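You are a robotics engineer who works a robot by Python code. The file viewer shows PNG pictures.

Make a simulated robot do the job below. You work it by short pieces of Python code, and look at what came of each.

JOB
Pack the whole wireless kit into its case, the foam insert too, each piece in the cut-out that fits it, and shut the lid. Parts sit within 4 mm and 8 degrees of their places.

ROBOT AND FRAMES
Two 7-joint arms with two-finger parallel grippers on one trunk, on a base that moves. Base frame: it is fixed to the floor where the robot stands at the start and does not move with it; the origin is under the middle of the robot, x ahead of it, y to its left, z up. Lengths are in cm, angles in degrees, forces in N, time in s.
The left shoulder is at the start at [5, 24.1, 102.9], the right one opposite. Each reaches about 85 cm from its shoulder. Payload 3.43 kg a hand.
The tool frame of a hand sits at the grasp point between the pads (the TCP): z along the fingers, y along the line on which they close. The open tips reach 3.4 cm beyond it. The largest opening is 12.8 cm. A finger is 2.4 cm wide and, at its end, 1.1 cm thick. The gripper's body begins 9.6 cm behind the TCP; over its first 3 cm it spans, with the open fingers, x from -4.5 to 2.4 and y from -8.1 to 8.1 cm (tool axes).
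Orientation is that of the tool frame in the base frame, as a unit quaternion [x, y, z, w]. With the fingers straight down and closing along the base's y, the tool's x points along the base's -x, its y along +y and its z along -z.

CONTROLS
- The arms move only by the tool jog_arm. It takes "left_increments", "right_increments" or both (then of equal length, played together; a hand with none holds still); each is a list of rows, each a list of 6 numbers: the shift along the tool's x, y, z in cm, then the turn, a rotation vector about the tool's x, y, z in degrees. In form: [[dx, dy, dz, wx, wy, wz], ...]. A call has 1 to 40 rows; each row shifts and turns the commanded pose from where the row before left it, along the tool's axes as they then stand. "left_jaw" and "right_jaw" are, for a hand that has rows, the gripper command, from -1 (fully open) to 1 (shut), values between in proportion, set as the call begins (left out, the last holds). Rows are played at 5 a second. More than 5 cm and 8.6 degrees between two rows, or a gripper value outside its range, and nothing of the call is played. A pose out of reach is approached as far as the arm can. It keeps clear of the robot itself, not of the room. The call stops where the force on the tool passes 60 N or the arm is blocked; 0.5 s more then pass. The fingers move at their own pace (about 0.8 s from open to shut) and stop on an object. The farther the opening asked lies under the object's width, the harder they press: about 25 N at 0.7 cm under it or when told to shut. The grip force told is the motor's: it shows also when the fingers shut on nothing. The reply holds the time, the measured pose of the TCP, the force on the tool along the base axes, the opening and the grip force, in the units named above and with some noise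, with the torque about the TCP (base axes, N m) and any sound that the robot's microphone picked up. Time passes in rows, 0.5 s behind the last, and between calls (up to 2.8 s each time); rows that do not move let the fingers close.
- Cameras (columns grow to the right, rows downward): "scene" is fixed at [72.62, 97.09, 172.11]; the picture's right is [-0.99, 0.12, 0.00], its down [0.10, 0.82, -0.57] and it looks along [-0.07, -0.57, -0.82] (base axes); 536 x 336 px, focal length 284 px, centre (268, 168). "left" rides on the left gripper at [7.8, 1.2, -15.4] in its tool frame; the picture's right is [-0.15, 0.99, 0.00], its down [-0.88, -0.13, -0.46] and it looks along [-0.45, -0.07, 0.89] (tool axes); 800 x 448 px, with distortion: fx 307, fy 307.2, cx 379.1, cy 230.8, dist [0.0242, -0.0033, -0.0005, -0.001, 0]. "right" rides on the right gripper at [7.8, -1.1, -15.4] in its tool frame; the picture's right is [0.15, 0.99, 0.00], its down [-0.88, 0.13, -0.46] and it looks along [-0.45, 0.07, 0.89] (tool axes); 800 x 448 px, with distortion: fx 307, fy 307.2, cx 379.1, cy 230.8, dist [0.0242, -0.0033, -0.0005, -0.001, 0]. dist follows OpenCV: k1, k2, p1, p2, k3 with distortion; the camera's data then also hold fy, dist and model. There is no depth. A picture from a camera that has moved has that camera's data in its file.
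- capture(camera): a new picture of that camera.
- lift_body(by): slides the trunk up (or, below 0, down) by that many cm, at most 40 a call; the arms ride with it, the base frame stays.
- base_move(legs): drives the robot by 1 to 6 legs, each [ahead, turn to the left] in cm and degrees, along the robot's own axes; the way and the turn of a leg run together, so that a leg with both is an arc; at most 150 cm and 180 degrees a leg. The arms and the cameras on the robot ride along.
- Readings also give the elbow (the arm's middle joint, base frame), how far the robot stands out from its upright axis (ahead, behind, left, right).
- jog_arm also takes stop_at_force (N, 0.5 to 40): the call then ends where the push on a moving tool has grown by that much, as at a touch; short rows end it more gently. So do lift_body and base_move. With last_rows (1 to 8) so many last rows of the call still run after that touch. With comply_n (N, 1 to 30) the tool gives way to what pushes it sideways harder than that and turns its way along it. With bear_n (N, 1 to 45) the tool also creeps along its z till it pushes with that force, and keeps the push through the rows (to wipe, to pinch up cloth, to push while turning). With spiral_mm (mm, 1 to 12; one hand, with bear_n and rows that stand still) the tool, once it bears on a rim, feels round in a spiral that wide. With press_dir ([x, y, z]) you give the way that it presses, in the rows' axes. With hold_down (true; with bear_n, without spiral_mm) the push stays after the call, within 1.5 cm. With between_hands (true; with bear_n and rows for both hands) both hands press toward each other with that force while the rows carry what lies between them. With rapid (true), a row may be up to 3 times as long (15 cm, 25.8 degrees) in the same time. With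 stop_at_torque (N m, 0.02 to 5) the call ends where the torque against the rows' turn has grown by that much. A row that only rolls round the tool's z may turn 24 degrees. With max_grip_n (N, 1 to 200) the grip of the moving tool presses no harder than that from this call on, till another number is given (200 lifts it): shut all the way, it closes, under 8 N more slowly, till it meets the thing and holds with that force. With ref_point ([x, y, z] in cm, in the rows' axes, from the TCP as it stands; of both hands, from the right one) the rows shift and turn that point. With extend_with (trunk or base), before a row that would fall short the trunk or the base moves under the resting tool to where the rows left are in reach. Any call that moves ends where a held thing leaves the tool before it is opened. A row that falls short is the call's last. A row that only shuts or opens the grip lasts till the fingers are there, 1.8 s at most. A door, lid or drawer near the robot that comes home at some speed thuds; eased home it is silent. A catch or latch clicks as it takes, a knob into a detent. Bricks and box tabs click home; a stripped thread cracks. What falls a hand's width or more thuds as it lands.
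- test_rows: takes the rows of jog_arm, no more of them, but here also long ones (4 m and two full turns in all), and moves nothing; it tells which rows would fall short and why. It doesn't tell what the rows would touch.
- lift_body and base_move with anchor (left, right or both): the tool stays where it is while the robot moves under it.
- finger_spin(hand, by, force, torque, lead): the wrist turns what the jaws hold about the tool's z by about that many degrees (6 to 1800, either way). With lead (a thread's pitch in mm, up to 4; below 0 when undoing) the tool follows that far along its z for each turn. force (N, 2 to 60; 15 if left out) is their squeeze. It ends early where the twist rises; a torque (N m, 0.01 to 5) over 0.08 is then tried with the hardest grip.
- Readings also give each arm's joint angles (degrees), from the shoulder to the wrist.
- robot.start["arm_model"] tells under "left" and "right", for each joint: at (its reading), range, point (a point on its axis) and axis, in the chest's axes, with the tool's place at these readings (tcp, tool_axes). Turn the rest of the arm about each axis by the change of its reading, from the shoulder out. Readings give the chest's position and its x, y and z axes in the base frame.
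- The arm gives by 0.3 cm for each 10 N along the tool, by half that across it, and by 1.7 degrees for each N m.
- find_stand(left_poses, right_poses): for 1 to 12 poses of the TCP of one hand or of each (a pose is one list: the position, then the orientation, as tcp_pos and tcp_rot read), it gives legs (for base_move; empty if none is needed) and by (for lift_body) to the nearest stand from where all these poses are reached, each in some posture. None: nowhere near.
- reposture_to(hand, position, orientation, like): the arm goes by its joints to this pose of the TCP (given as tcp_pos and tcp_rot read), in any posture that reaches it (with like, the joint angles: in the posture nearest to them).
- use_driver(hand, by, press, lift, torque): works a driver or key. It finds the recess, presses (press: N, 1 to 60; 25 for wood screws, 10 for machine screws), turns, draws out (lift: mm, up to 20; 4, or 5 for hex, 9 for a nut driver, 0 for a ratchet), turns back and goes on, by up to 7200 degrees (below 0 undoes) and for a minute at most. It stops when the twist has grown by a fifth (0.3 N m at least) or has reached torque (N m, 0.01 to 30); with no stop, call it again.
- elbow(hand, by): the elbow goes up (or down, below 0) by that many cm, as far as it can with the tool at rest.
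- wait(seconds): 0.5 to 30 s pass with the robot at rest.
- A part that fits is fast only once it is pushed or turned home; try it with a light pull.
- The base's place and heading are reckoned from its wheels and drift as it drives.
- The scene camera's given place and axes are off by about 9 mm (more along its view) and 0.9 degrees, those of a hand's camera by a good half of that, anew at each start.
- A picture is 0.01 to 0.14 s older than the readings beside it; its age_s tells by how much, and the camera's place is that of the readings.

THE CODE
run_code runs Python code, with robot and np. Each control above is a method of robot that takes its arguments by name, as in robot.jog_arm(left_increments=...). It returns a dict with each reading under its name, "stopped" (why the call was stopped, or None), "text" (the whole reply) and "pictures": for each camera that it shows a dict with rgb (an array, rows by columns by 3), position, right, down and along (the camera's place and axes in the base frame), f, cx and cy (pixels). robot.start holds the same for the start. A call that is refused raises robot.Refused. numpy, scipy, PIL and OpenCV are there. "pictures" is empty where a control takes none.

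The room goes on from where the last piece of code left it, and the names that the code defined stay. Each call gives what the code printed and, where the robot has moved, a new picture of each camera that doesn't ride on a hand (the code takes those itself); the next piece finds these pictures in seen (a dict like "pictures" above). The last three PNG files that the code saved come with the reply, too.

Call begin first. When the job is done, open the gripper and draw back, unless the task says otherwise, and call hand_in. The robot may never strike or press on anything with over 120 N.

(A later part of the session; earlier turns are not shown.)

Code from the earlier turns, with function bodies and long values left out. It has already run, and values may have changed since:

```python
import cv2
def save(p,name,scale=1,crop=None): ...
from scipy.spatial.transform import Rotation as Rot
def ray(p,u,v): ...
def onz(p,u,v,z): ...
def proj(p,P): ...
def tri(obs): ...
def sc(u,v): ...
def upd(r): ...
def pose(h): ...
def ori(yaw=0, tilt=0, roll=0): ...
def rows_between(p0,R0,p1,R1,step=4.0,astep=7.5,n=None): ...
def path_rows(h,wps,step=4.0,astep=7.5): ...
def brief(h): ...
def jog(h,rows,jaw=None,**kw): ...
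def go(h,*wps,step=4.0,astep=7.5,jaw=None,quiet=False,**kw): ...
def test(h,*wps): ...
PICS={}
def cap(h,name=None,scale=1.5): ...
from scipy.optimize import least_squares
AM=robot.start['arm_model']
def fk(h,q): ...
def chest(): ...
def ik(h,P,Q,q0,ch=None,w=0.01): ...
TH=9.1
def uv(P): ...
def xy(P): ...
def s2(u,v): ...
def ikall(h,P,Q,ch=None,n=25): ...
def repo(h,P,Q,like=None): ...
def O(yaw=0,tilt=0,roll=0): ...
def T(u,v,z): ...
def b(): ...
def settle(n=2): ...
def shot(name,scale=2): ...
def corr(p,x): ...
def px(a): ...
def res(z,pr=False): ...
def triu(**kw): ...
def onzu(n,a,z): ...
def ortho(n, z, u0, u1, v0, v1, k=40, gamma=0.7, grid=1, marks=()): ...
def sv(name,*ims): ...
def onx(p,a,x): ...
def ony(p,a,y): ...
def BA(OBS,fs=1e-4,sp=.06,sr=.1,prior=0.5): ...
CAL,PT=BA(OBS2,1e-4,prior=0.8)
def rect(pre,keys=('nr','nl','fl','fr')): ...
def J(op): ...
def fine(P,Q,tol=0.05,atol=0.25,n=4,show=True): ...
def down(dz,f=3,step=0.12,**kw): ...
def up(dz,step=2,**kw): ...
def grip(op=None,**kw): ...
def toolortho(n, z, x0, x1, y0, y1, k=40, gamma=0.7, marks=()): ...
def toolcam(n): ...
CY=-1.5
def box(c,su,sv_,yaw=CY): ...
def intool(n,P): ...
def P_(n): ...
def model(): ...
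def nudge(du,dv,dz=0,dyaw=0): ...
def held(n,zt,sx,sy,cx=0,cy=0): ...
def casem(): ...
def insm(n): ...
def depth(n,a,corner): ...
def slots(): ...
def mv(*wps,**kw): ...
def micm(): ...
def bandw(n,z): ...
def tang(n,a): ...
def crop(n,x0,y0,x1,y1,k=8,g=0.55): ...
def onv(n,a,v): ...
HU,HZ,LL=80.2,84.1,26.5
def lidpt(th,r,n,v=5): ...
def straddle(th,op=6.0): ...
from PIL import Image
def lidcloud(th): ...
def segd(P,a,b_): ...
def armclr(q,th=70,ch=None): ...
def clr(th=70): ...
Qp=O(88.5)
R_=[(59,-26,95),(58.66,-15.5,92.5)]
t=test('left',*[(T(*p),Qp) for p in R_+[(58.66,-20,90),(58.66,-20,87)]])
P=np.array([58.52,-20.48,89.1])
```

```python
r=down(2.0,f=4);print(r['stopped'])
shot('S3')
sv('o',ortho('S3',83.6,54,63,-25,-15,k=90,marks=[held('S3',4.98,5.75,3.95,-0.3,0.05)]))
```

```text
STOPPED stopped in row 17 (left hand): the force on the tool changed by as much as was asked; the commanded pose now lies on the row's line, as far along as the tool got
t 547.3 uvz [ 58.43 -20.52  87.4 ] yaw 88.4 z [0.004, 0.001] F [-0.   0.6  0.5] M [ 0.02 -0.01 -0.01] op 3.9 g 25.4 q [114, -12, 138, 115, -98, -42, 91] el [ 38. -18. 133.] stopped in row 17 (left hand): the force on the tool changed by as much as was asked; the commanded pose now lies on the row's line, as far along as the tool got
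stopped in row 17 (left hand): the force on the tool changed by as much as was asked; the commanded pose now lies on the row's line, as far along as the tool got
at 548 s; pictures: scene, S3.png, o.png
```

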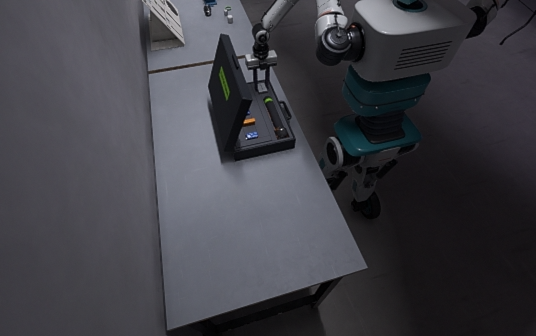

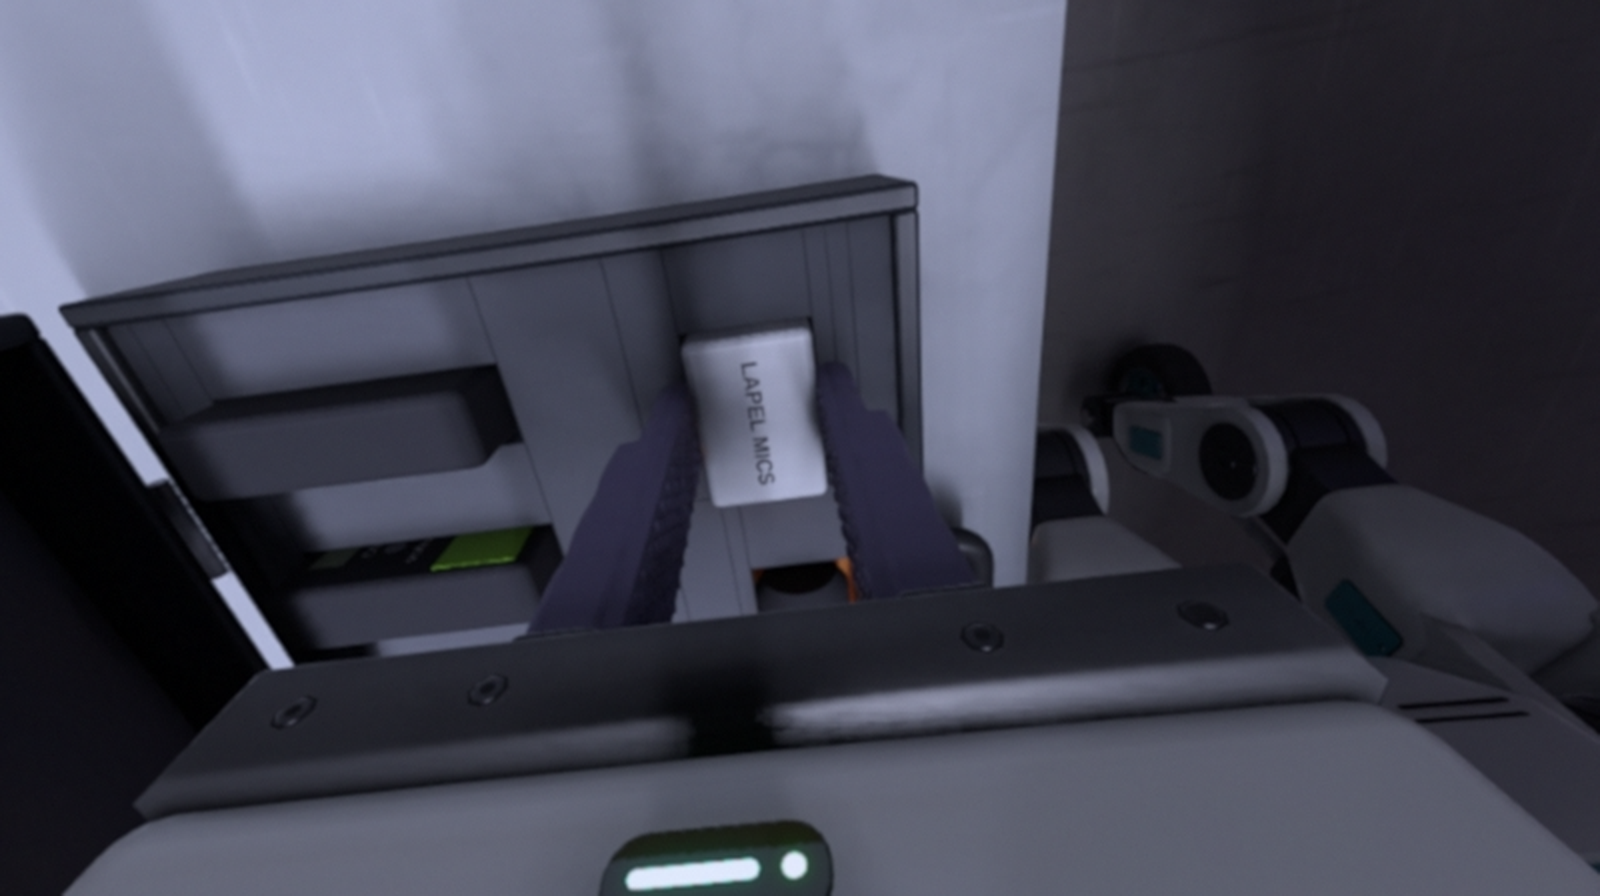

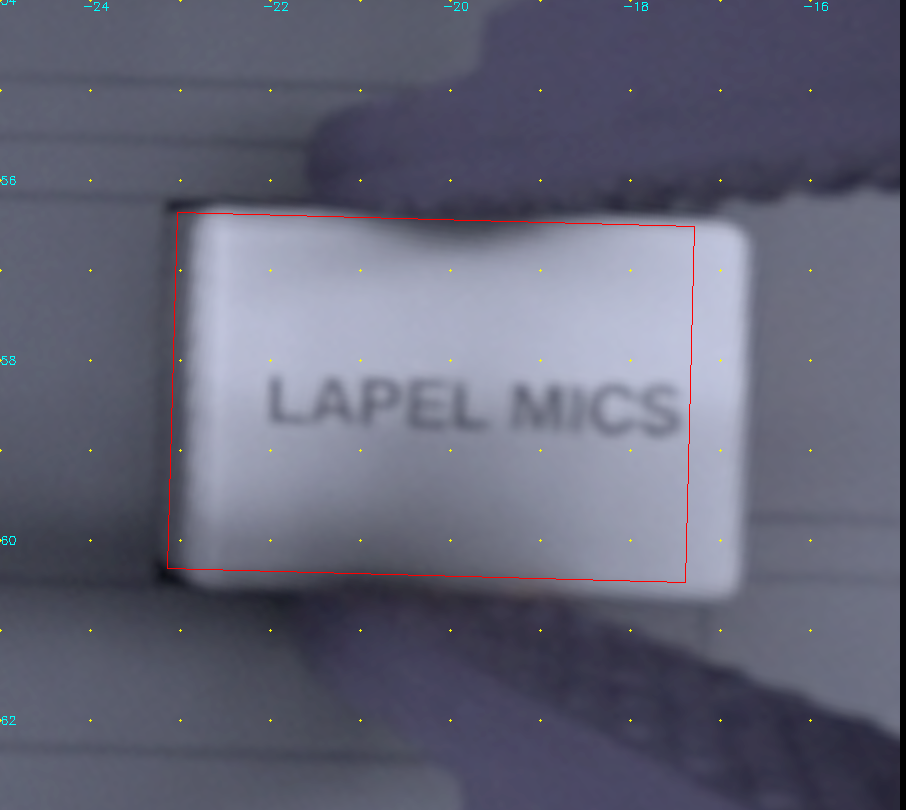

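```python
grip(5.5);shot('S4')
up(5,step=1)
mv(((58.6,-16,93),Qp),step=1.5)
shot('S5')
sv('o',ortho('S3',84.5,54,63,-25,-15,k=60),ortho('S4',84.5,54,63,-25,-15,k=60),ortho('S5',84.5,54,63,-25,-15,k=60))
```

```text
t 548.9 uvz [ 58.43 -20.52  87.41] yaw 88.4 z [0.004, 0.001] F [-0.7 -0.5  0. ] M [-0.02 -0.01  0.03] op 5.52 g 0.0 q [114, -12, 138, 115, -98, -42, 91] el [ 38. -18. 133.] 
t 550.8 uvz [ 58.44 -20.55  92.38] yaw 88.6 z [0.005, -0.003] F [ 0.3  0.5 -0.5] M [-0.   -0.02 -0.01] op 5.52 g 0.1 q [120, -16, 134, 118, -105, -48, 96] el [ 36. -16. 136.] 
t 552.0 uvz [ 58.61 -15.97  93.09] yaw 88.4 z [-0.004, -0.001] F [-1.3 -0.6  0.3] M [ 0.02 -0.   -0.02] op 5.52 g 0.0 q [124, -15, 134, 127, -102, -46, 86] el [ 37. -15. 138.]
at 553 s; pictures: scene, S4.png, S5.png, o.png
```

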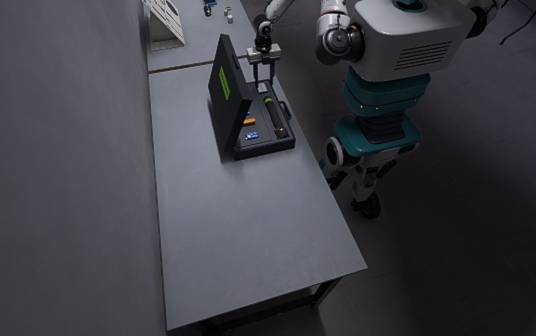

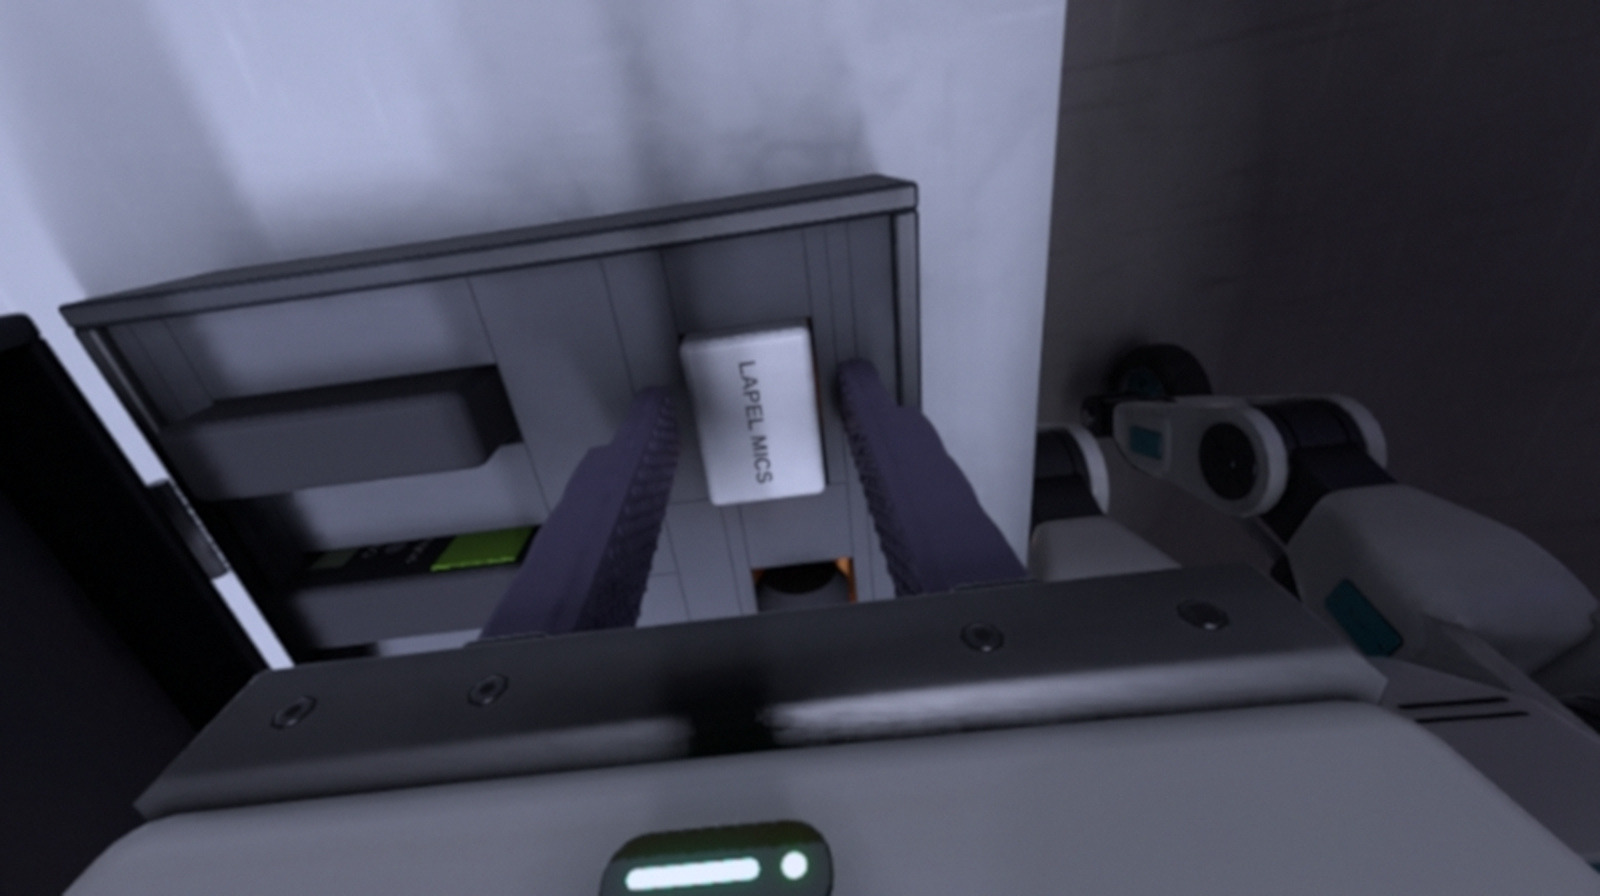

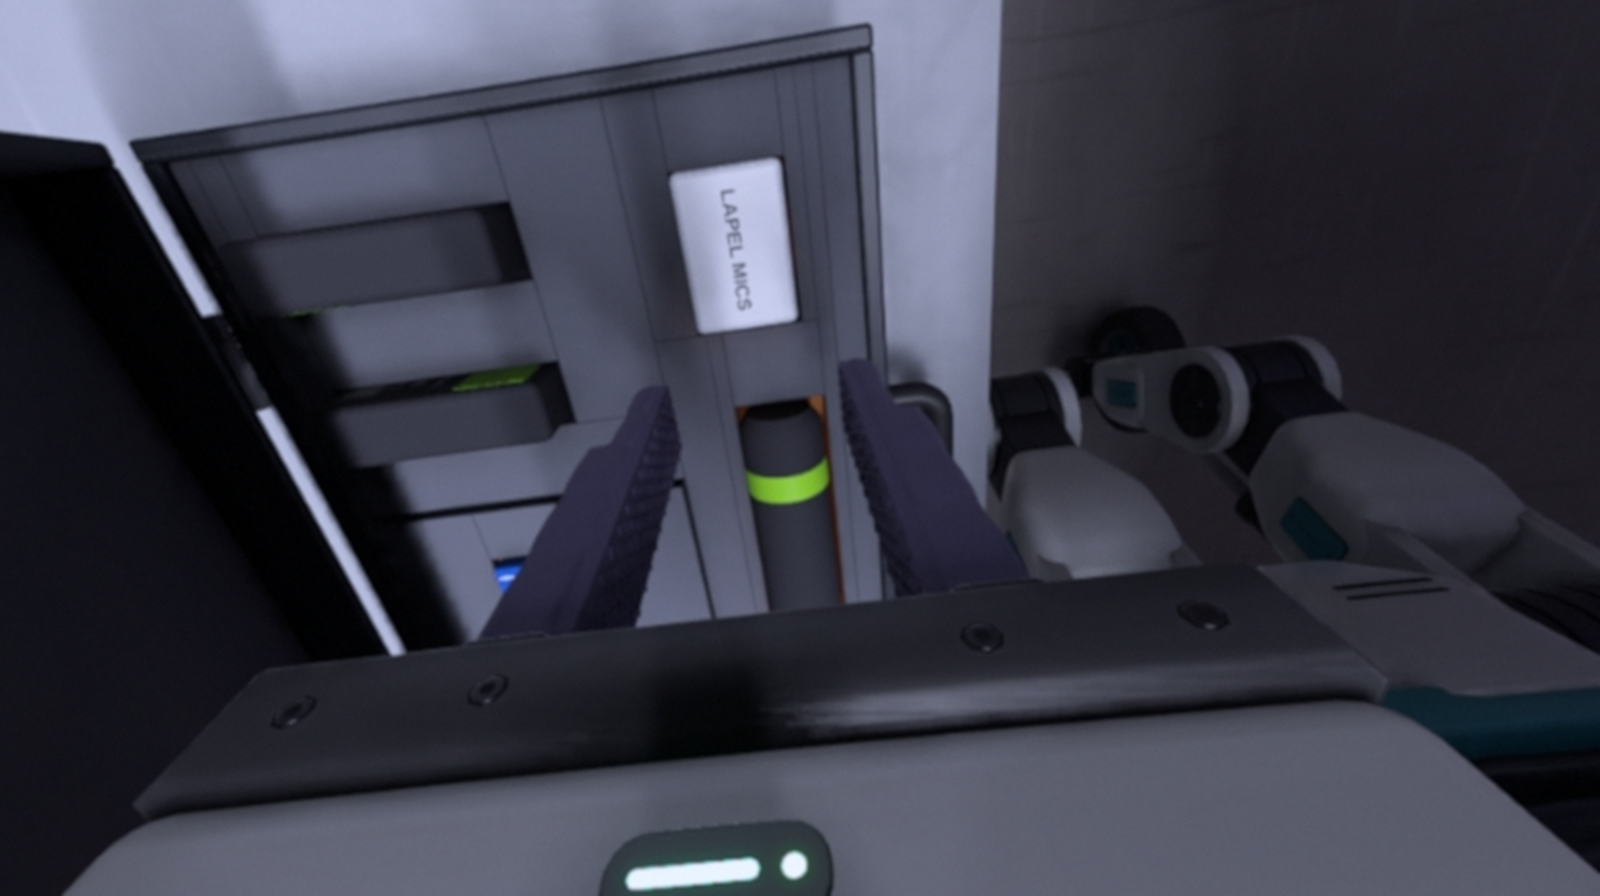

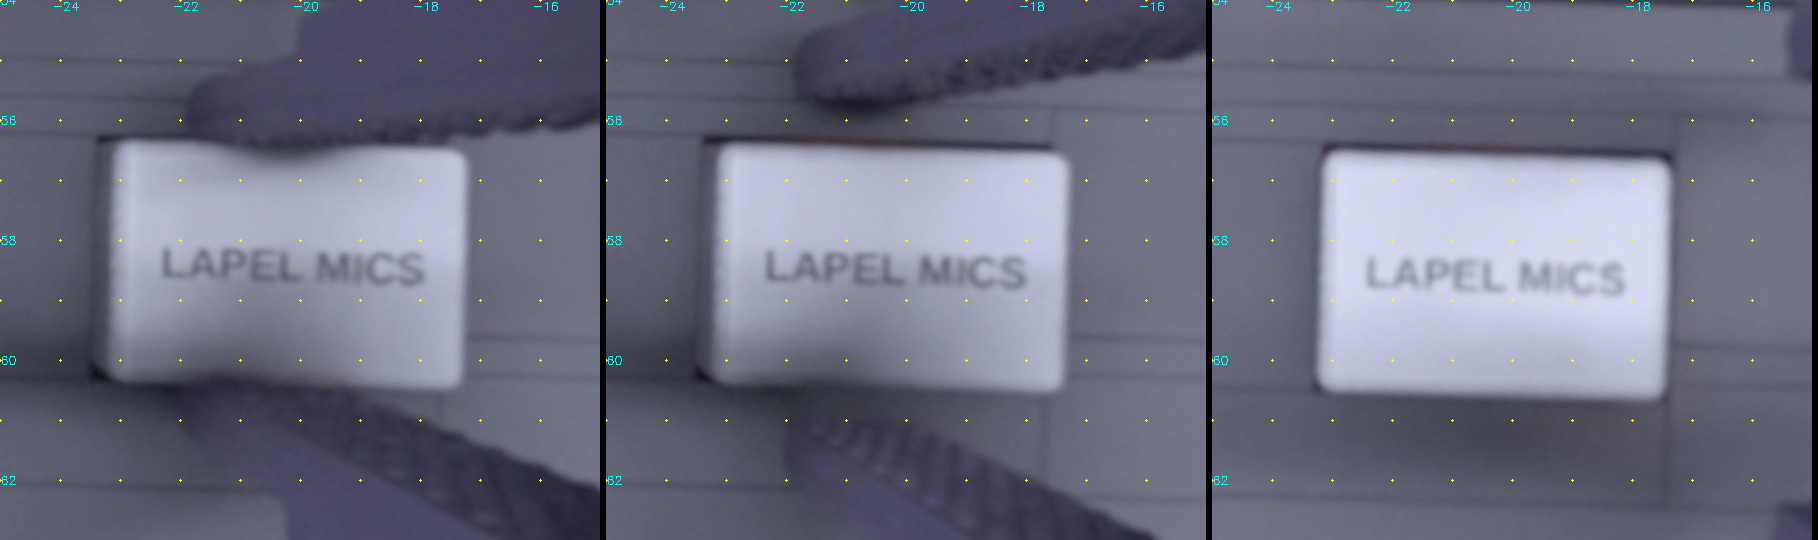

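```python
Rc=Rot.from_euler('z',CY,degrees=True)
TABR,TABN=1.2,1.3
def Qlid(al,side=88.5):
    # fingers point +u and down at elevation al; jaws close in the u-z plane
    ax=xy(Rc.apply([0,1,0]))
    return Rot.from_rotvec(-np.radians(90-al)*np.array(ax))*O(side)
def cage(th,al,depth,op,gap=0.0,v=-7.2):
    # depth: tips beyond the rim edge along the fingers; gap: lower pad below the lid's lowest point
    be=np.radians(al-th);a=np.radians(al)
    d=Rc.apply([np.cos(a),0,-np.sin(a)]);m=Rc.apply([np.sin(a),0,np.cos(a)])
    m0=min(0,-TABR*np.sin(be)+TABN*np.cos(be))-gap
    return lidpt(th,LL,0,v)+m*(m0+op/2)+d*(depth-3.8)
def plan(th,a0=60):
    al=a0+(90-a0)*th/70;be=np.radians(al-th)
    depth=np.interp(th,[0,8,20,40,70],[-0.2,-0.2,1.5,2.2,2.5])
    m0=min(0,-TABR*np.sin(be)+TABN*np.cos(be))
    op=(3.25+0.6+depth*np.sin(be))/np.cos(be)-m0
    return al,depth,op
print(Rot.from_euler('z',-TH,degrees=True).apply(Qlid(60).apply([0,0,1])))
rg=np.array(AM['left']['range'])
def best(P,Q,ch,q0):
    c_,C_=ch;Pl=C_.inv().apply(np.array(P)-c_);Ql_=C_.inv()*Q
    def f(q):
        p,R,_=fk('left',q);mg=np.minimum(q-rg[:,0],rg[:,1]-q)
        return np.r_[(p-Pl)*3,(R*Ql_.inv()).as_rotvec()*90,0.3*np.exp(-mg/10),0.0003*(q-q0)]
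    s=least_squares(f,q0,max_nfev=80);q=s.x
    return q,np.minimum(q-rg[:,0],rg[:,1]-q).min(),np.linalg.norm(s.fun[:6])
c,C=chest()
for a0 in (60,50):
  for d,dz in ((-25,0),(-15,0),(-25,-8),(-15,-8)):
    ch=(c+C.apply([d,0,0])+[0,0,dz],C);q=np.array([108,-2,78,115,-111,-93,65.]);out=[]
    for th in (70,55,40,25,10,0):
        al,dp,op=plan(th,a0);q,mg,e=best(T(*cage(th,al,dp,op)),Qlid(al),ch,q);out.append((th,round(mg),round(e,1)))
    print(a0,d,dz,[(a,b_,float(e)) for a,b_,e in out],q.round(),uv(C.apply(fk('left',q)[2][3])+ch[0]).round())
for th in (70,55,40,25,10,0):print(th,np.round(plan(th),1),cage(th,*plan(th)).round(1))
```

```text
[ 0.5  -0.01 -0.87]
60 -25 0 [(70, 27, 0.0), (55, 16, 0.0), (40, 8, 0.0), (25, 1, 0.0), (10, -5, 0.0), (0, -8, 0.0)] [ 113.  -31.  149.   96. -157.  -30.  171.] [ 29.  11. 131.]
60 -15 0 [(70, 23, 0.0), (55, 14, 0.0), (40, 7, 0.0), (25, -1, 0.0), (10, -9, 0.1), (0, -11, 0.1)] [ 122.  -34.  158.  120. -148.  -14.  163.] [ 27.   3. 134.]
60 -25 -8 [(70, 23, 0.0), (55, 16, 0.0), (40, 8, 0.0), (25, 1, 0.0), (10, -5, 0.0), (0, -8, 0.0)] [ 126.  -31.  151.  100. -161.  -37.  169.] [ 29.  13. 128.]
60 -15 -8 [(70, 22, 0.0), (55, 12, 0.0), (40, 5, 0.0), (25, -1, 0.0), (10, -9, 0.1), (0, -12, 0.1)] [ 137.  -35.  159.  124. -155.  -23.  163.] [ 27.   7. 131.]
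50 -25 0 [(70, 27, 0.0), (55, 15, 0.0), (40, 6, 0.0), (25, -2, 0.0), (10, -11, 0.1), (0, -17, 0.3)] [ 106.  -40.  143.   93. -163.  -34.  185.] [ 25.  12. 127.]
50 -15 0 [(70, 23, 0.0), (55, 13, 0.0), (40, 5, 0.0), (25, -5, 0.0), (10, -15, 0.2), (0, -22, 0.9)] [ 117.  -45.  156.  116. -163.  -19.  188.] [ 22.   6. 130.]
50 -25 -8 [(70, 23, 0.0), (55, 14, 0.0), (40, 5, 0.0), (25, -3, 0.0), (10, -11, 0.1), (0, -16, 0.2)] [ 122.  -39.  150.   98. -169.  -39.  183.] [ 25.  14. 125.]
50 -15 -8 [(70, 22, 0.0), (55, 10, 0.0), (40, 2, 0.0), (25, -6, 0.0), (10, -15, 0.2), (0, -21, 0.6)] [ 135.  -44.  163.  122. -169.  -26.  185.] [ 23.   9. 128.]
70 [90.   2.5  5. ] [ 73.3  -7.  110.3]
55 [83.6  2.4  5.7] [ 67.3  -6.9 107.6]
40 [77.1  2.2  6.5] [ 62.4  -6.7 103.4]
25 [70.7  1.7  7.2] [58.6 -6.6 98.5]
10 [64.3  0.1  6.9] [55.1 -6.5 93.5]
0 [60.  -0.2  7.7] [54.4 -6.5 89.3]
at 553 s; pictures: none, as the robot has not moved
```

```python
def standch(u,v,turn,dz=0):
    return (T(u,v,121.5+dz),Rot.from_euler('z',turn,degrees=True)*C)
for a0 in (55,):
  for st in ((17,28,-20),(17,35,-20),(15,25,-28),(15,32,-28),(17,28,-20,-8),(15,30,-28,-8),(12,30,-35)):
    ch=standch(*st);q=np.array([108,-2,78,115,-111,-93,65.]);out=[];qs=[]
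    for th in (70,55,40,25,10,0):
        al,dp,op=plan(th,a0);q,mg,e=best(T(*cage(th,al,dp,op)),Qlid(al),ch,q);out.append((th,round(mg),float(round(e,1))));qs.append(q.round())
    print(a0,st,out,qs[0],qs[-1],uv(ch[1].apply(fk('left',q)[2][3])+ch[0]).round())
r=robot.capture(camera='scene');Image.fromarray(r['pictures']['scene']['rgb']).point(lambda x:int(255*(x/255)**0.55)).resize((1608,1008),Image.LANCZOS).save('scene.png')
```

```text
55 (17, 28, -20) [(70, 35, 0.0), (55, 27, 0.0), (40, 12, 0.0), (25, 2, 0.0), (10, 0, 0.0), (0, 4, 0.0)] [ 127.   26.   79.   97. -122.  -80.   77.] [  -2.  -16.   35.  140.  -48. -108.  138.] [30. 17. 91.]
55 (17, 35, -20) [(70, 34, 0.0), (55, 33, 0.0), (40, 24, 0.0), (25, 16, 0.0), (10, 11, 0.0), (0, 7, 0.0)] [ 125.   26.   86.   86. -123.  -81.   90.] [111. -16. 140. 127. -91.  -8. 105.] [ 20.  -3. 131.]
55 (15, 25, -28) [(70, 33, 0.0), (55, 28, 0.0), (40, 10, 0.0), (25, -2, 0.0), (10, -7, 0.0), (0, -4, 0.0)] [ 133.   41.   66.   94. -120.  -82.   68.] [ 94.  -8. 134. 148. -26. -36.  43.] [ 16. -17. 123.]
55 (15, 32, -28) [(70, 33, 0.0), (55, 36, 0.0), (40, 20, 0.0), (25, 9, 0.0), (10, 5, 0.0), (0, 7, 0.0)] [ 131.   39.   73.   85. -122.  -82.   81.] [102.  -7. 132. 137. -44. -21.  56.] [ 16. -10. 127.]
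55 (17, 28, -20, -8) [(70, 27, 0.0), (55, 31, 0.0), (40, 17, 0.0), (25, 4, 0.0), (10, -3, 0.0), (0, -3, 0.0)] [ 136.   23.   73.   89. -131.  -88.   83.] [  20.  -19.   40.  147.  -67. -110.  113.] [25.  7. 86.]
55 (15, 30, -28, -8) [(70, 25, 0.0), (55, 36, 0.0), (40, 22, 0.0), (25, 8, 0.0), (10, -1, 0.0), (0, -2, 0.0)] [ 141.   36.   63.   80. -130.  -90.   83.] [  30.  -14.   62.  146.  -63. -103.  103.] [20.  3. 88.]
55 (12, 30, -35) [(70, 28, 0.0), (55, 42, 0.0), (40, 23, 0.0), (25, 10, 0.0), (10, 3, 0.0), (0, 5, 0.0)] [ 139.   55.   56.   77. -117.  -87.   75.] [ 85.   4. 123. 139. -42. -43.  56.] [ 13. -15. 118.]
at 553 s; pictures: scene.png
```

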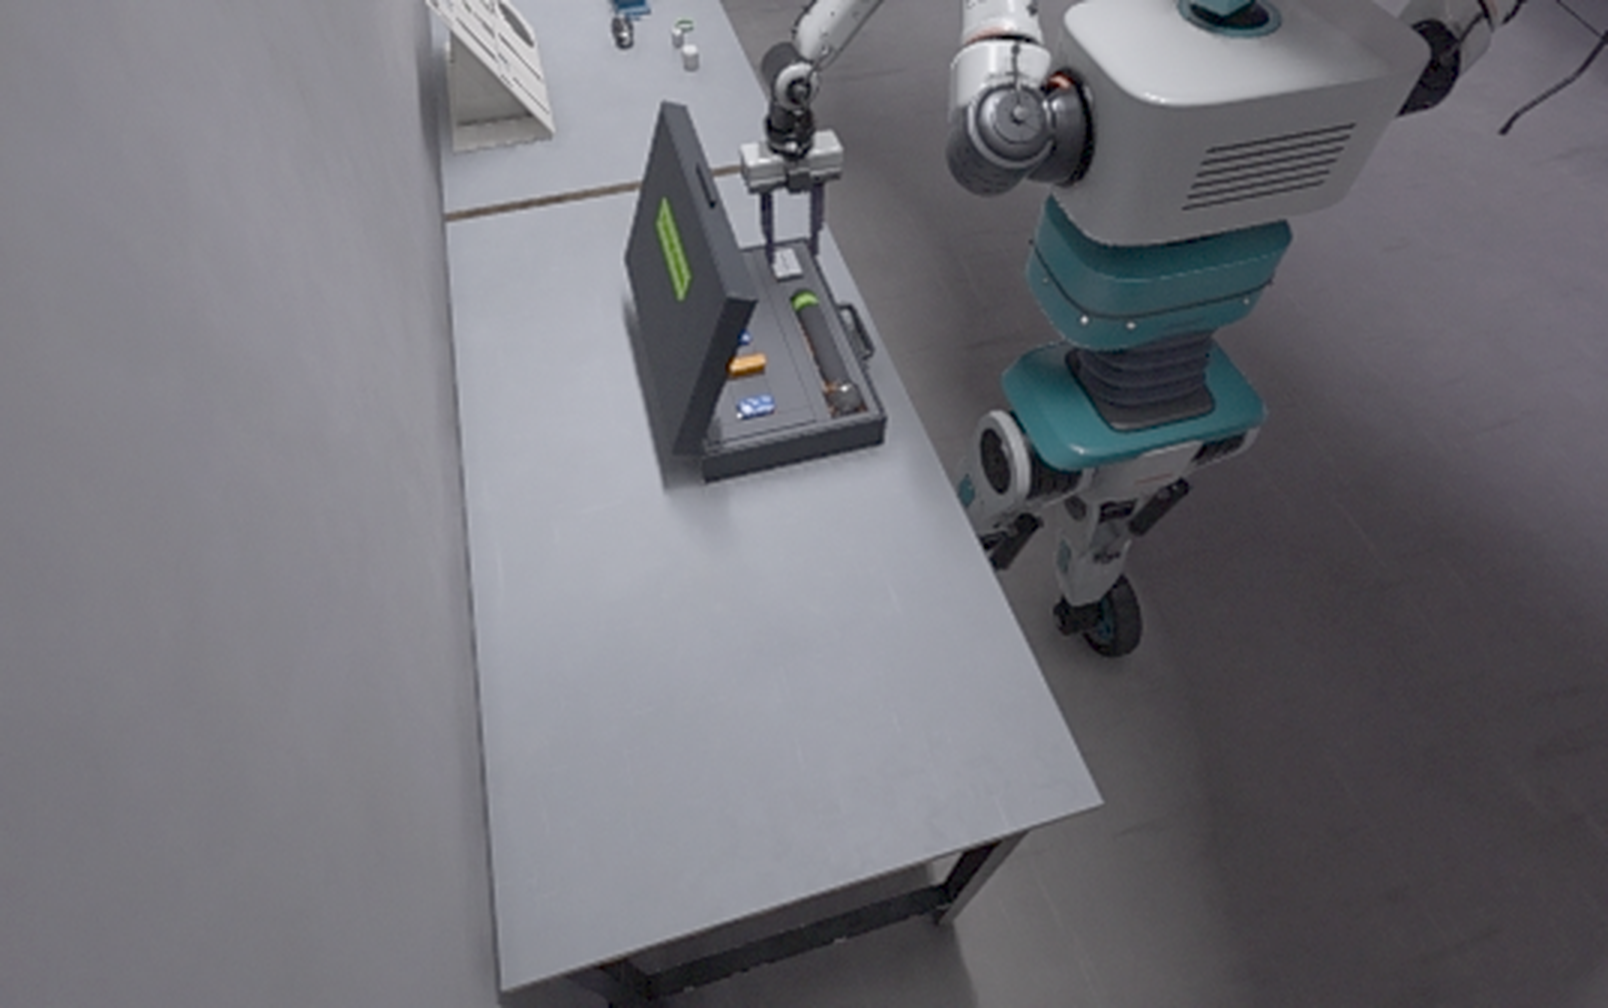

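```python
res=[]
for u_ in (6,12,19):
  for v_ in (30,36,42,47):
    for tn in (-10,-20,-30,-40):
      ch=standch(u_,v_,tn);q=np.array([125,26,80,90,-120,-85,80.]);mgs=[];qs=[]
      for th in (70,40,20,0):
        al,dp,op=plan(th,55);q,mg,e=best(T(*cage(th,al,dp,op)),Qlid(al),ch,q);mgs.append(round(mg-100*e));qs.append(q.round())
      res.append((min(mgs),(u_,v_,tn),mgs,qs[0],qs[-1]))
for x in sorted(res,key=lambda x:-x[0])[:12]:print(x)
print()
for x in sorted([x for x in res if x[1][0]==19],key=lambda x:-x[0])[:4]:print(x)
```

```text
(26, (19, 47, -40), [29, 40, 29, 26], array([ 136.,   51.,   71.,   64., -123.,  -86.,  102.]), array([ 96.,   3., 120., 114., -99., -27., 115.]))
(24, (12, 47, -30), [26, 45, 33, 24], array([ 135.,   55.,   83.,   42., -129.,  -89.,  112.]), array([  96.,    1.,  120.,  106., -106.,  -26.,  118.]))
(23, (12, 42, -30), [29, 42, 29, 23], array([ 135.,   50.,   78.,   57., -126.,  -86.,  101.]), array([ 99.,   0., 123., 117., -87., -22.,  97.]))
(23, (12, 42, -40), [23, 42, 27, 24], array([ 144.,   64.,   53.,   53., -115.,  -92.,   96.]), array([ 87.,  10., 115., 120., -71., -36.,  85.]))
(22, (6, 42, -20), [23, 41, 30, 22], array([ 130.,   56.,   92.,   30., -132.,  -92.,  114.]), array([  99.,   -1.,  124.,  107., -101.,  -21.,  107.]))
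(21, (6, 36, -20), [28, 40, 28, 21], array([ 132.,   48.,   84.,   52., -128.,  -87.,  100.]), array([101.,  -2., 125., 119., -71., -20.,  74.]))
(21, (6, 36, -30), [24, 42, 26, 21], array([ 142.,   61.,   63.,   49., -120.,  -91.,   95.]), array([ 89.,   7., 117., 123., -61., -35.,  68.]))
(20, (6, 42, -30), [20, 50, 36, 30], array([ 145.,   67.,   64.,   27., -121.,  -95.,  110.]), array([ 90.,   7., 115., 112., -79., -31.,  88.]))
(20, (12, 47, -40), [20, 51, 37, 34], array([ 146.,   69.,   51.,   37., -113.,  -95.,  107.]), array([ 86.,  11., 113., 110., -85., -36., 101.]))
(19, (19, 42, -40), [31, 31, 19, 19], array([ 136.,   49.,   67.,   75., -121.,  -84.,   92.]), array([ 97.,   1., 123., 125., -80., -24.,  96.]))
(17, (19, 47, -30), [31, 33, 25, 17], array([ 129.,   39.,   86.,   66., -126.,  -84.,  107.]), array([ 102.,   -6.,  128.,  109., -125.,  -22.,  141.]))
(16, (12, 36, -30), [31, 31, 17, 16], array([ 135.,   47.,   72.,   70., -123.,  -84.,   89.]), array([ 98.,  -0., 125., 128., -60., -24.,  69.]))

(26, (19, 47, -40), [29, 40, 29, 26], array([ 136.,   51.,   71.,   64., -123.,  -86.,  102.]), array([ 96.,   3., 120., 114., -99., -27., 115.]))
(19, (19, 42, -40), [31, 31, 19, 19], array([ 136.,   49.,   67.,   75., -121.,  -84.,   92.]), array([ 97.,   1., 123., 125., -80., -24.,  96.]))
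(17, (19, 47, -30), [31, 33, 25, 17], array([ 129.,   39.,   86.,   66., -126.,  -84.,  107.]), array([ 102.,   -6.,  128.,  109., -125.,  -22.,  141.]))
(15, (19, 42, -30), [33, 31, 22, 15], array([ 130.,   36.,   82.,   77., -125.,  -82.,   97.]), array([ 105.,   -8.,  131.,  120., -109.,  -16.,  124.]))
at 553 s; pictures: none, as the robot has not moved
```

```python
R_=[(59,-26,96),(60,-33,99),(62,-35,108),(65,-35,119),(74,-22,123)]
t=test('left',*[(T(*p),Qp) for p in R_]);print(t)
if 'every' in t:
    mv(*[(p,Qp) for p in R_[:2]],step=1.5)
    mv(*[(p,Qp) for p in R_[2:]],step=2.5);clr()
    r=upd(robot.base_move(legs=[[-31,0]]));print(r['stopped']);b()
    c,C0=chest();print(uv(c))
```

```text
every row is in reach
t 555.5 uvz [ 60.07 -33.04  98.77] yaw 88.4 z [-0.003, 0.003] F [ 0.1 -0.3  0.4] M [ 0.05 -0.01  0.03] op 5.52 g 0.0 q [116, -14, 125, 88, -119, -66, 120] el [ 38. -17. 134.] 
t 559.2 uvz [ 73.68 -21.92 123.11] yaw 88.4 z [0.006, -0.001] F [-0.4  0.2  0.4] M [0.01 0.03 0.  ] op 5.52 g 0.0 q [139, 2, 105, 75, -141, -90, 110] el [ 46. -10. 144.] 
{'upper': 30.1, 'fore': 36.5, 'wrist': 22.6, 'el': [46.0, -10.0, 145.0]}
None
t 561.4 uvz [ 74.88   9.06 123.09] yaw 88.8 z [0.006, -0.001] F [-0.9 -0.2  0.2] M [ 0.04 -0.01 -0.02] op 5.52 g 0.1 q [139, 2, 105, 75, -141, -90, 110] el [ 47.  21. 145.] 
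[ 21.08  47.22 121.68]
at 561 s; pictures: scene
```

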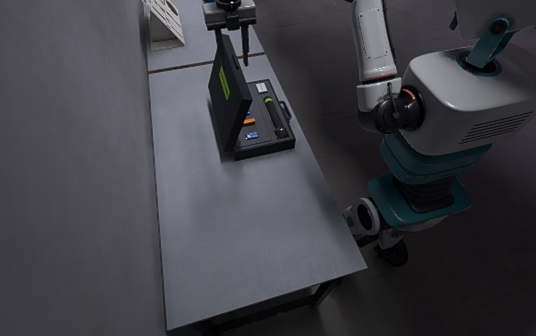

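```python
r=upd(robot.base_move(legs=[[3,-38]]));print(r['stopped']);b()
c,C=chest();print(uv(c),np.degrees(np.arctan2(*C.apply([1,0,0])[1::-1]))-TH)
ths=(70,60,50,40,30,20,10,0)
wp=[(T(58,-12,122),O(70)),(T(73.3,-7,119),Qlid(90))]+[(T(*cage(th,*plan(th,55))),Qlid(plan(th,55)[0])) for th in ths]
print(test('left',*wp))
```

```text
None
t 563.9 uvz [ 37.64 -19.13 123.05] yaw 49.6 z [0.005, -0.002] F [0.  0.1 0.1] M [-0.01 -0.02 -0.01] op 5.52 g 0.0 q [139, 2, 105, 75, -141, -91, 110] el [ 24.   8. 144.] 
[ 20.01  44.7  121.69] -130.67597087804688
every row is in reach
at 564 s; pictures: scene
```

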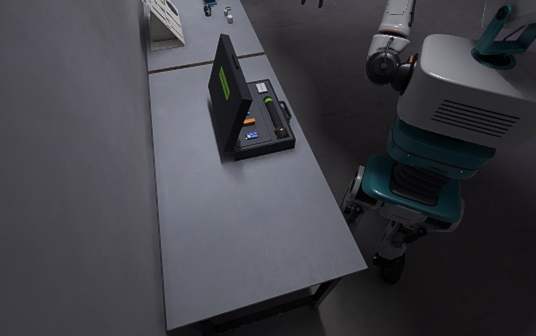

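```python
mv(((56,-10,120),O(80)),((58,-7,117),Qp),step=2.5,astep=6,jaw=J(8));shot('U1')
mv(((66,-7,118),Qp),step=2);shot('U2')
mv(((73,-7,119),Qp),step=2);shot('U3')
print({k:np.round(v,2).tolist() for k,v in PT.items()})
```

```text
t 566.5 uvz [ 57.75  -6.93 117.01] yaw 88.4 z [0.0, 0.0] F [1.2 0.2 0.5] M [-0.04  0.01  0.  ] op 8.0 g 0.0 q [142, 15, 82, 96, -139, -79, 110] el [ 30.   5. 145.] 
t 568.5 uvz [ 66.22  -7.15 118.05] yaw 88.4 z [-0.003, 0.0] F [-0.   0.4 -0.2] M [-0.   -0.02 -0.03] op 8.0 g 0.1 q [145, 29, 75, 81, -139, -84, 106] el [ 38.   3. 144.] 
t 570.2 uvz [ 73.03  -6.81 118.94] yaw 88.8 z [0.0, 0.0] F [ 0.9 -0.5  0.3] M [0.   0.   0.02] op 8.0 g 0.0 q [148, 42, 65, 64, -134, -91, 104] el [ 44.   2. 141.] 
{'a1_fl': [67.36, 9.39, 79.54], 'a1_fr': [66.9, -8.86, 79.53], 'a1_nl': [65.68, 9.44, 79.53], 'a1_nr': [65.19, -8.82, 79.51], 'a2_fl': [70.78, 9.32, 79.53], 'a2_fr': [70.26, -8.93, 79.58], 'a2_nl': [69.08, 9.36, 79.52], 'a2_nr': [68.6, -8.9, 79.54], 'b1_fl': [76.41, -20.61, 83.64], 'b1_fr': [76.27, -23.27, 83.77], 'b1_nl': [66.8, -20.24, 83.63], 'b1_nr': [66.74, -23.08, 83.68], 'b2_fl': [76.58, -14.36, 83.66], 'b2_fr': [76.51, -17.22, 83.51], 'b2_nl': [66.98, -14.09, 83.65], 'b2_nr': [66.92, -16.9, 83.65], 'c_fl': [79.83, 12.85, 83.94], 'c_fr': [78.74, -26.81, 84.09], 'c_nl': [54.13, 13.61, 83.76], 'c_nr': [53.09, -26.16, 83.95], 'case_bot_fl': [79.85, 12.75, 77.75], 'ins_fl': [95.11, 51.15, 79.18], 'ins_fr': [94.54, 29.59, 79.24], 'ins_nl': [80.48, 51.57, 79.07], 'ins_nl_bot': [80.5, 51.52, 77.68], 'ins_nr': [80.06, 29.86, 79.02], 'ins_nr_bot': [80.09, 29.87, 77.64], 'l_fl': [77.48, 10.2, 82.43], 'l_fr': [76.98, -10.16, 82.41], 'l_nl': [64.44, 10.51, 82.43], 'l_nr': [63.87, -9.8, 82.28], 'lab_fl': [69.54, 36.73, 80.59], 'lab_fr': [70.2, 31.66, 80.53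], 'lab_nl': [67.32, 36.45, 80.55], 'lab_nr': [67.93, 31.4, 80.5], 'm_fl': [61.34, 11.56, 83.57], 'm_fr': [59.98, -13.66, 83.56], 'm_fs': [60.61, 6.33, 83.49], 'm_nl': [56.1, 11.77, 83.45], 'm_nr': [56.05, -13.53, 83.55], 'p_fl': [60.87, -17.07, 83.48], 'p_fr': [60.72, -22.98, 83.86], 'p_nl': [56.6, -16.88, 83.57], 'p_nr': [56.46, -22.92, 83.66], 'q_fl': [76.43, 3.45, 79.62], 'q_fr': [76.28, -3.42, 79.55], 'q_nl': [71.88, 3.61, 79.44], 'q_nr': [71.66, -3.28, 79.58], 'w_fl': [78.34, 10.87, 83.67], 'w_fr': [77.84, -10.99, 83.44], 'w_nl': [63.54, 11.36, 83.55], 'w_nr': [62.94, -10.6, 83.48]}
at 571 s; pictures: scene, U1.png, U2.png, U3.png
```

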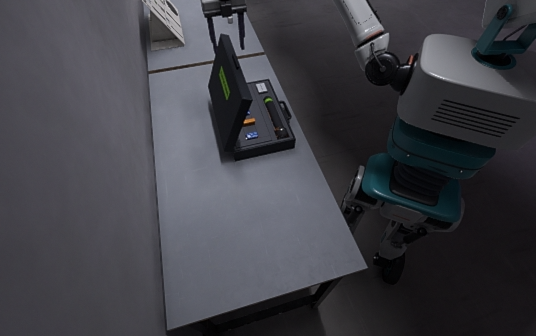

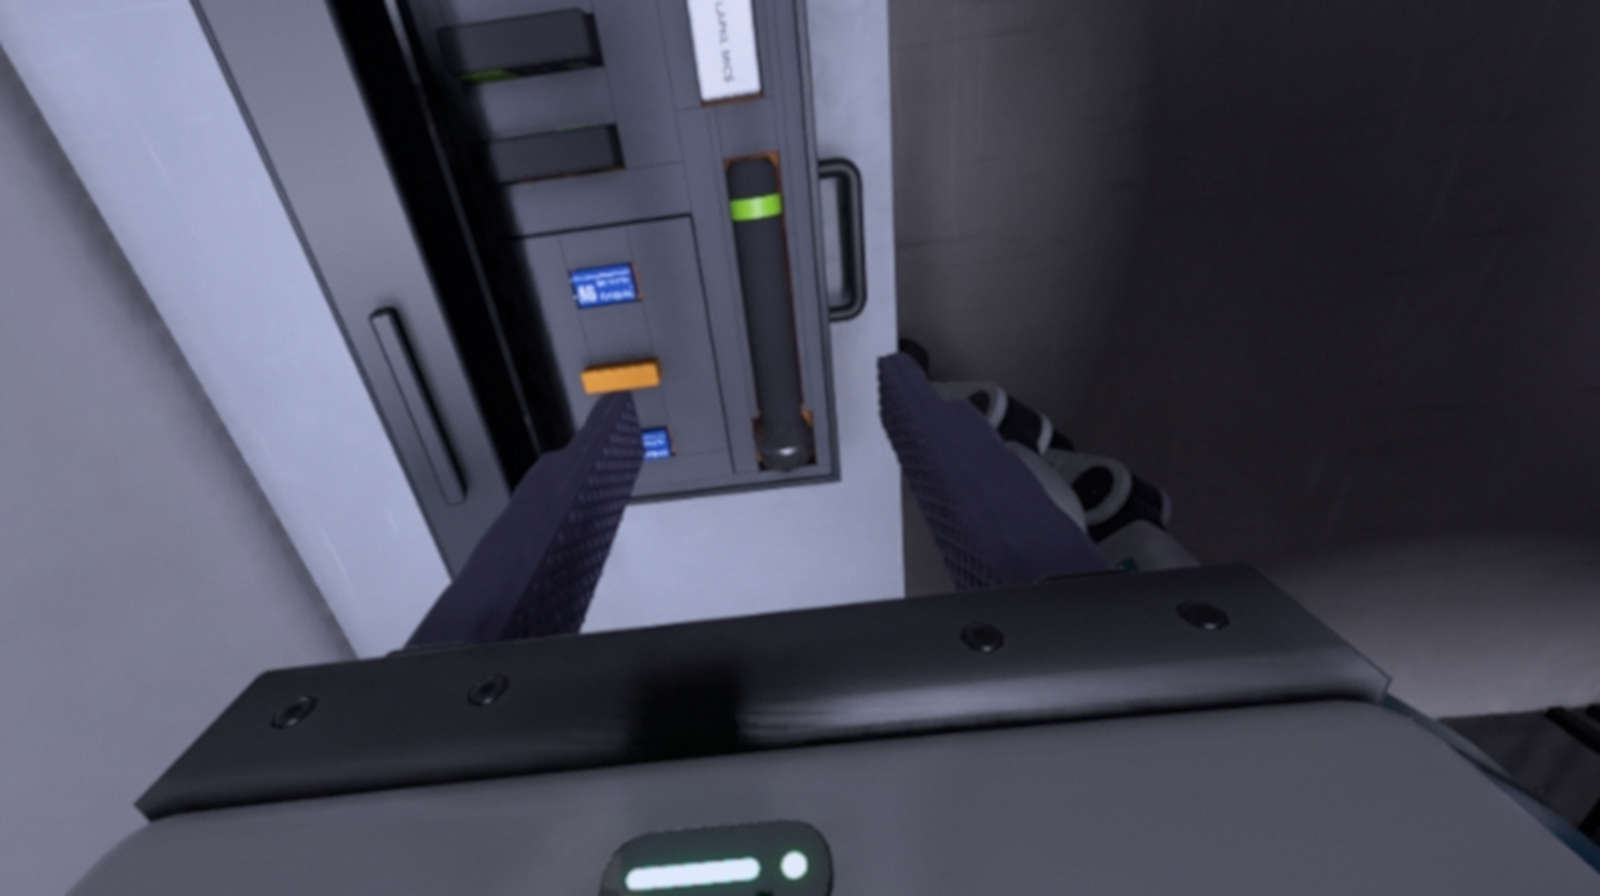

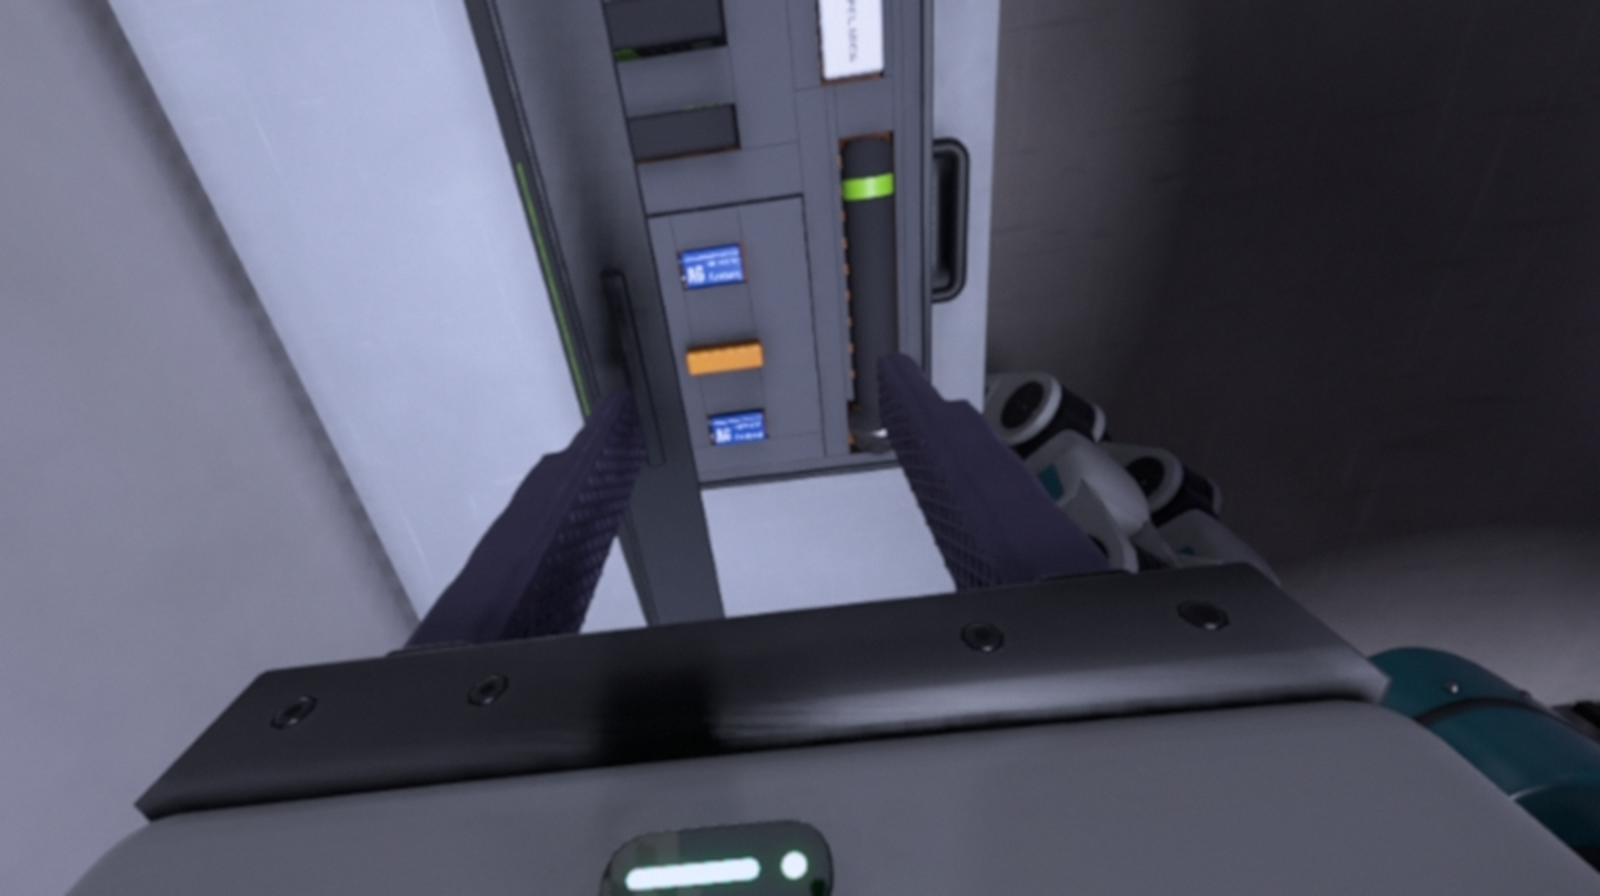

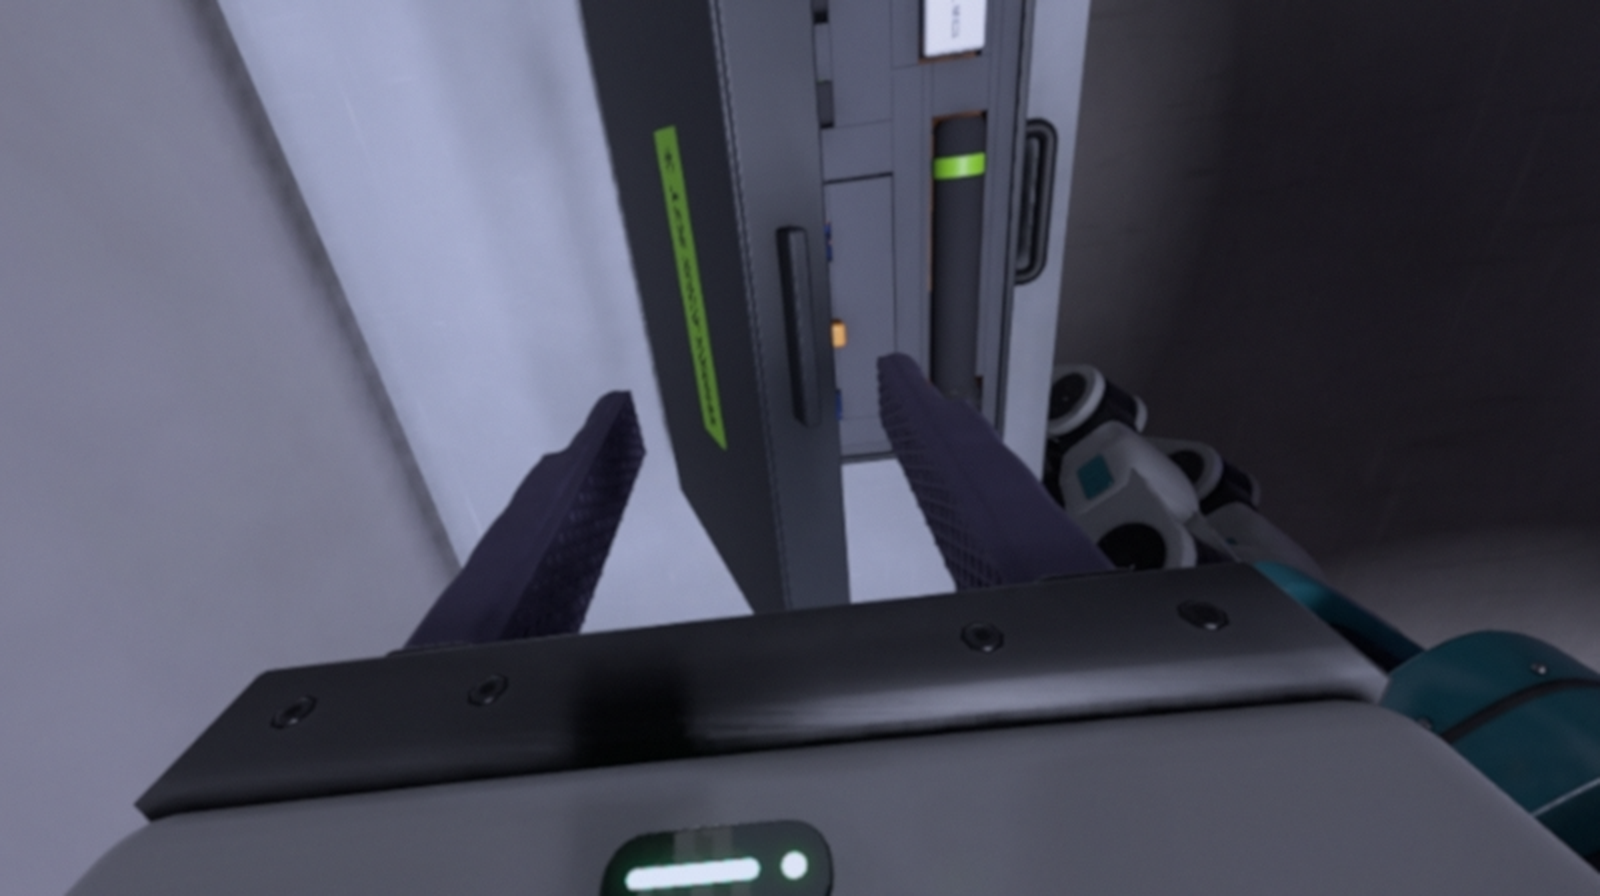

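```python
def wire(th):
    Ls=[]
    for r,n in ((LL,0),(LL,3.25)): Ls.append([lidpt(th,r,n,v) for v in np.linspace(-27,12.5,20)])
    for v in (-11.2,-3.2): Ls.append([lidpt(th,r,n,v) for r,n in ((LL,TABN),(LL+TABR,TABN),(LL+TABR,TABN+0.9),(LL,TABN+0.9))])
    for n in (TABN,TABN+0.9): Ls.append([lidpt(th,LL+TABR,n,v) for v in (-11.2,-3.2)])
    return Ls
def over(n,Ls,x0,y0,x1,y1,k=3,gamma=0.6):
    p=PICS[n];im=cv2.resize(p['rgb'][y0//2:y1//2,x0//2:x1//2],None,fx=2*k,fy=2*k,interpolation=cv2.INTER_CUBIC)
    im=(255*(im/255.)**gamma).astype(np.uint8).copy()
    for L in Ls:
        m=proj(p,xy(np.array(L)));m=((m-[x0//2,y0//2]+0.5)*2*k).round().astype(np.int32)
        cv2.polylines(im,[m],False,(255,0,0),1)
    return im
sv('w',over('U1',wire(70),300,250,520,550),over('U2',wire(70),510,210,730,510),over('U3',wire(70),680,170,900,470))
M=[[PT[k] for k in ('c_nl','c_nr','c_fr','c_fl')],[PT[k] for k in ('w_nl','w_nr','w_fr','w_fl')],[PT[k] for k in ('p_nl','p_nr','p_fr','p_fl')]]
sv('o',ortho('U1',83.8,48,72,-24,16,k=36,marks=M))
```

```text
at 571 s; pictures: w.png, o.png
```

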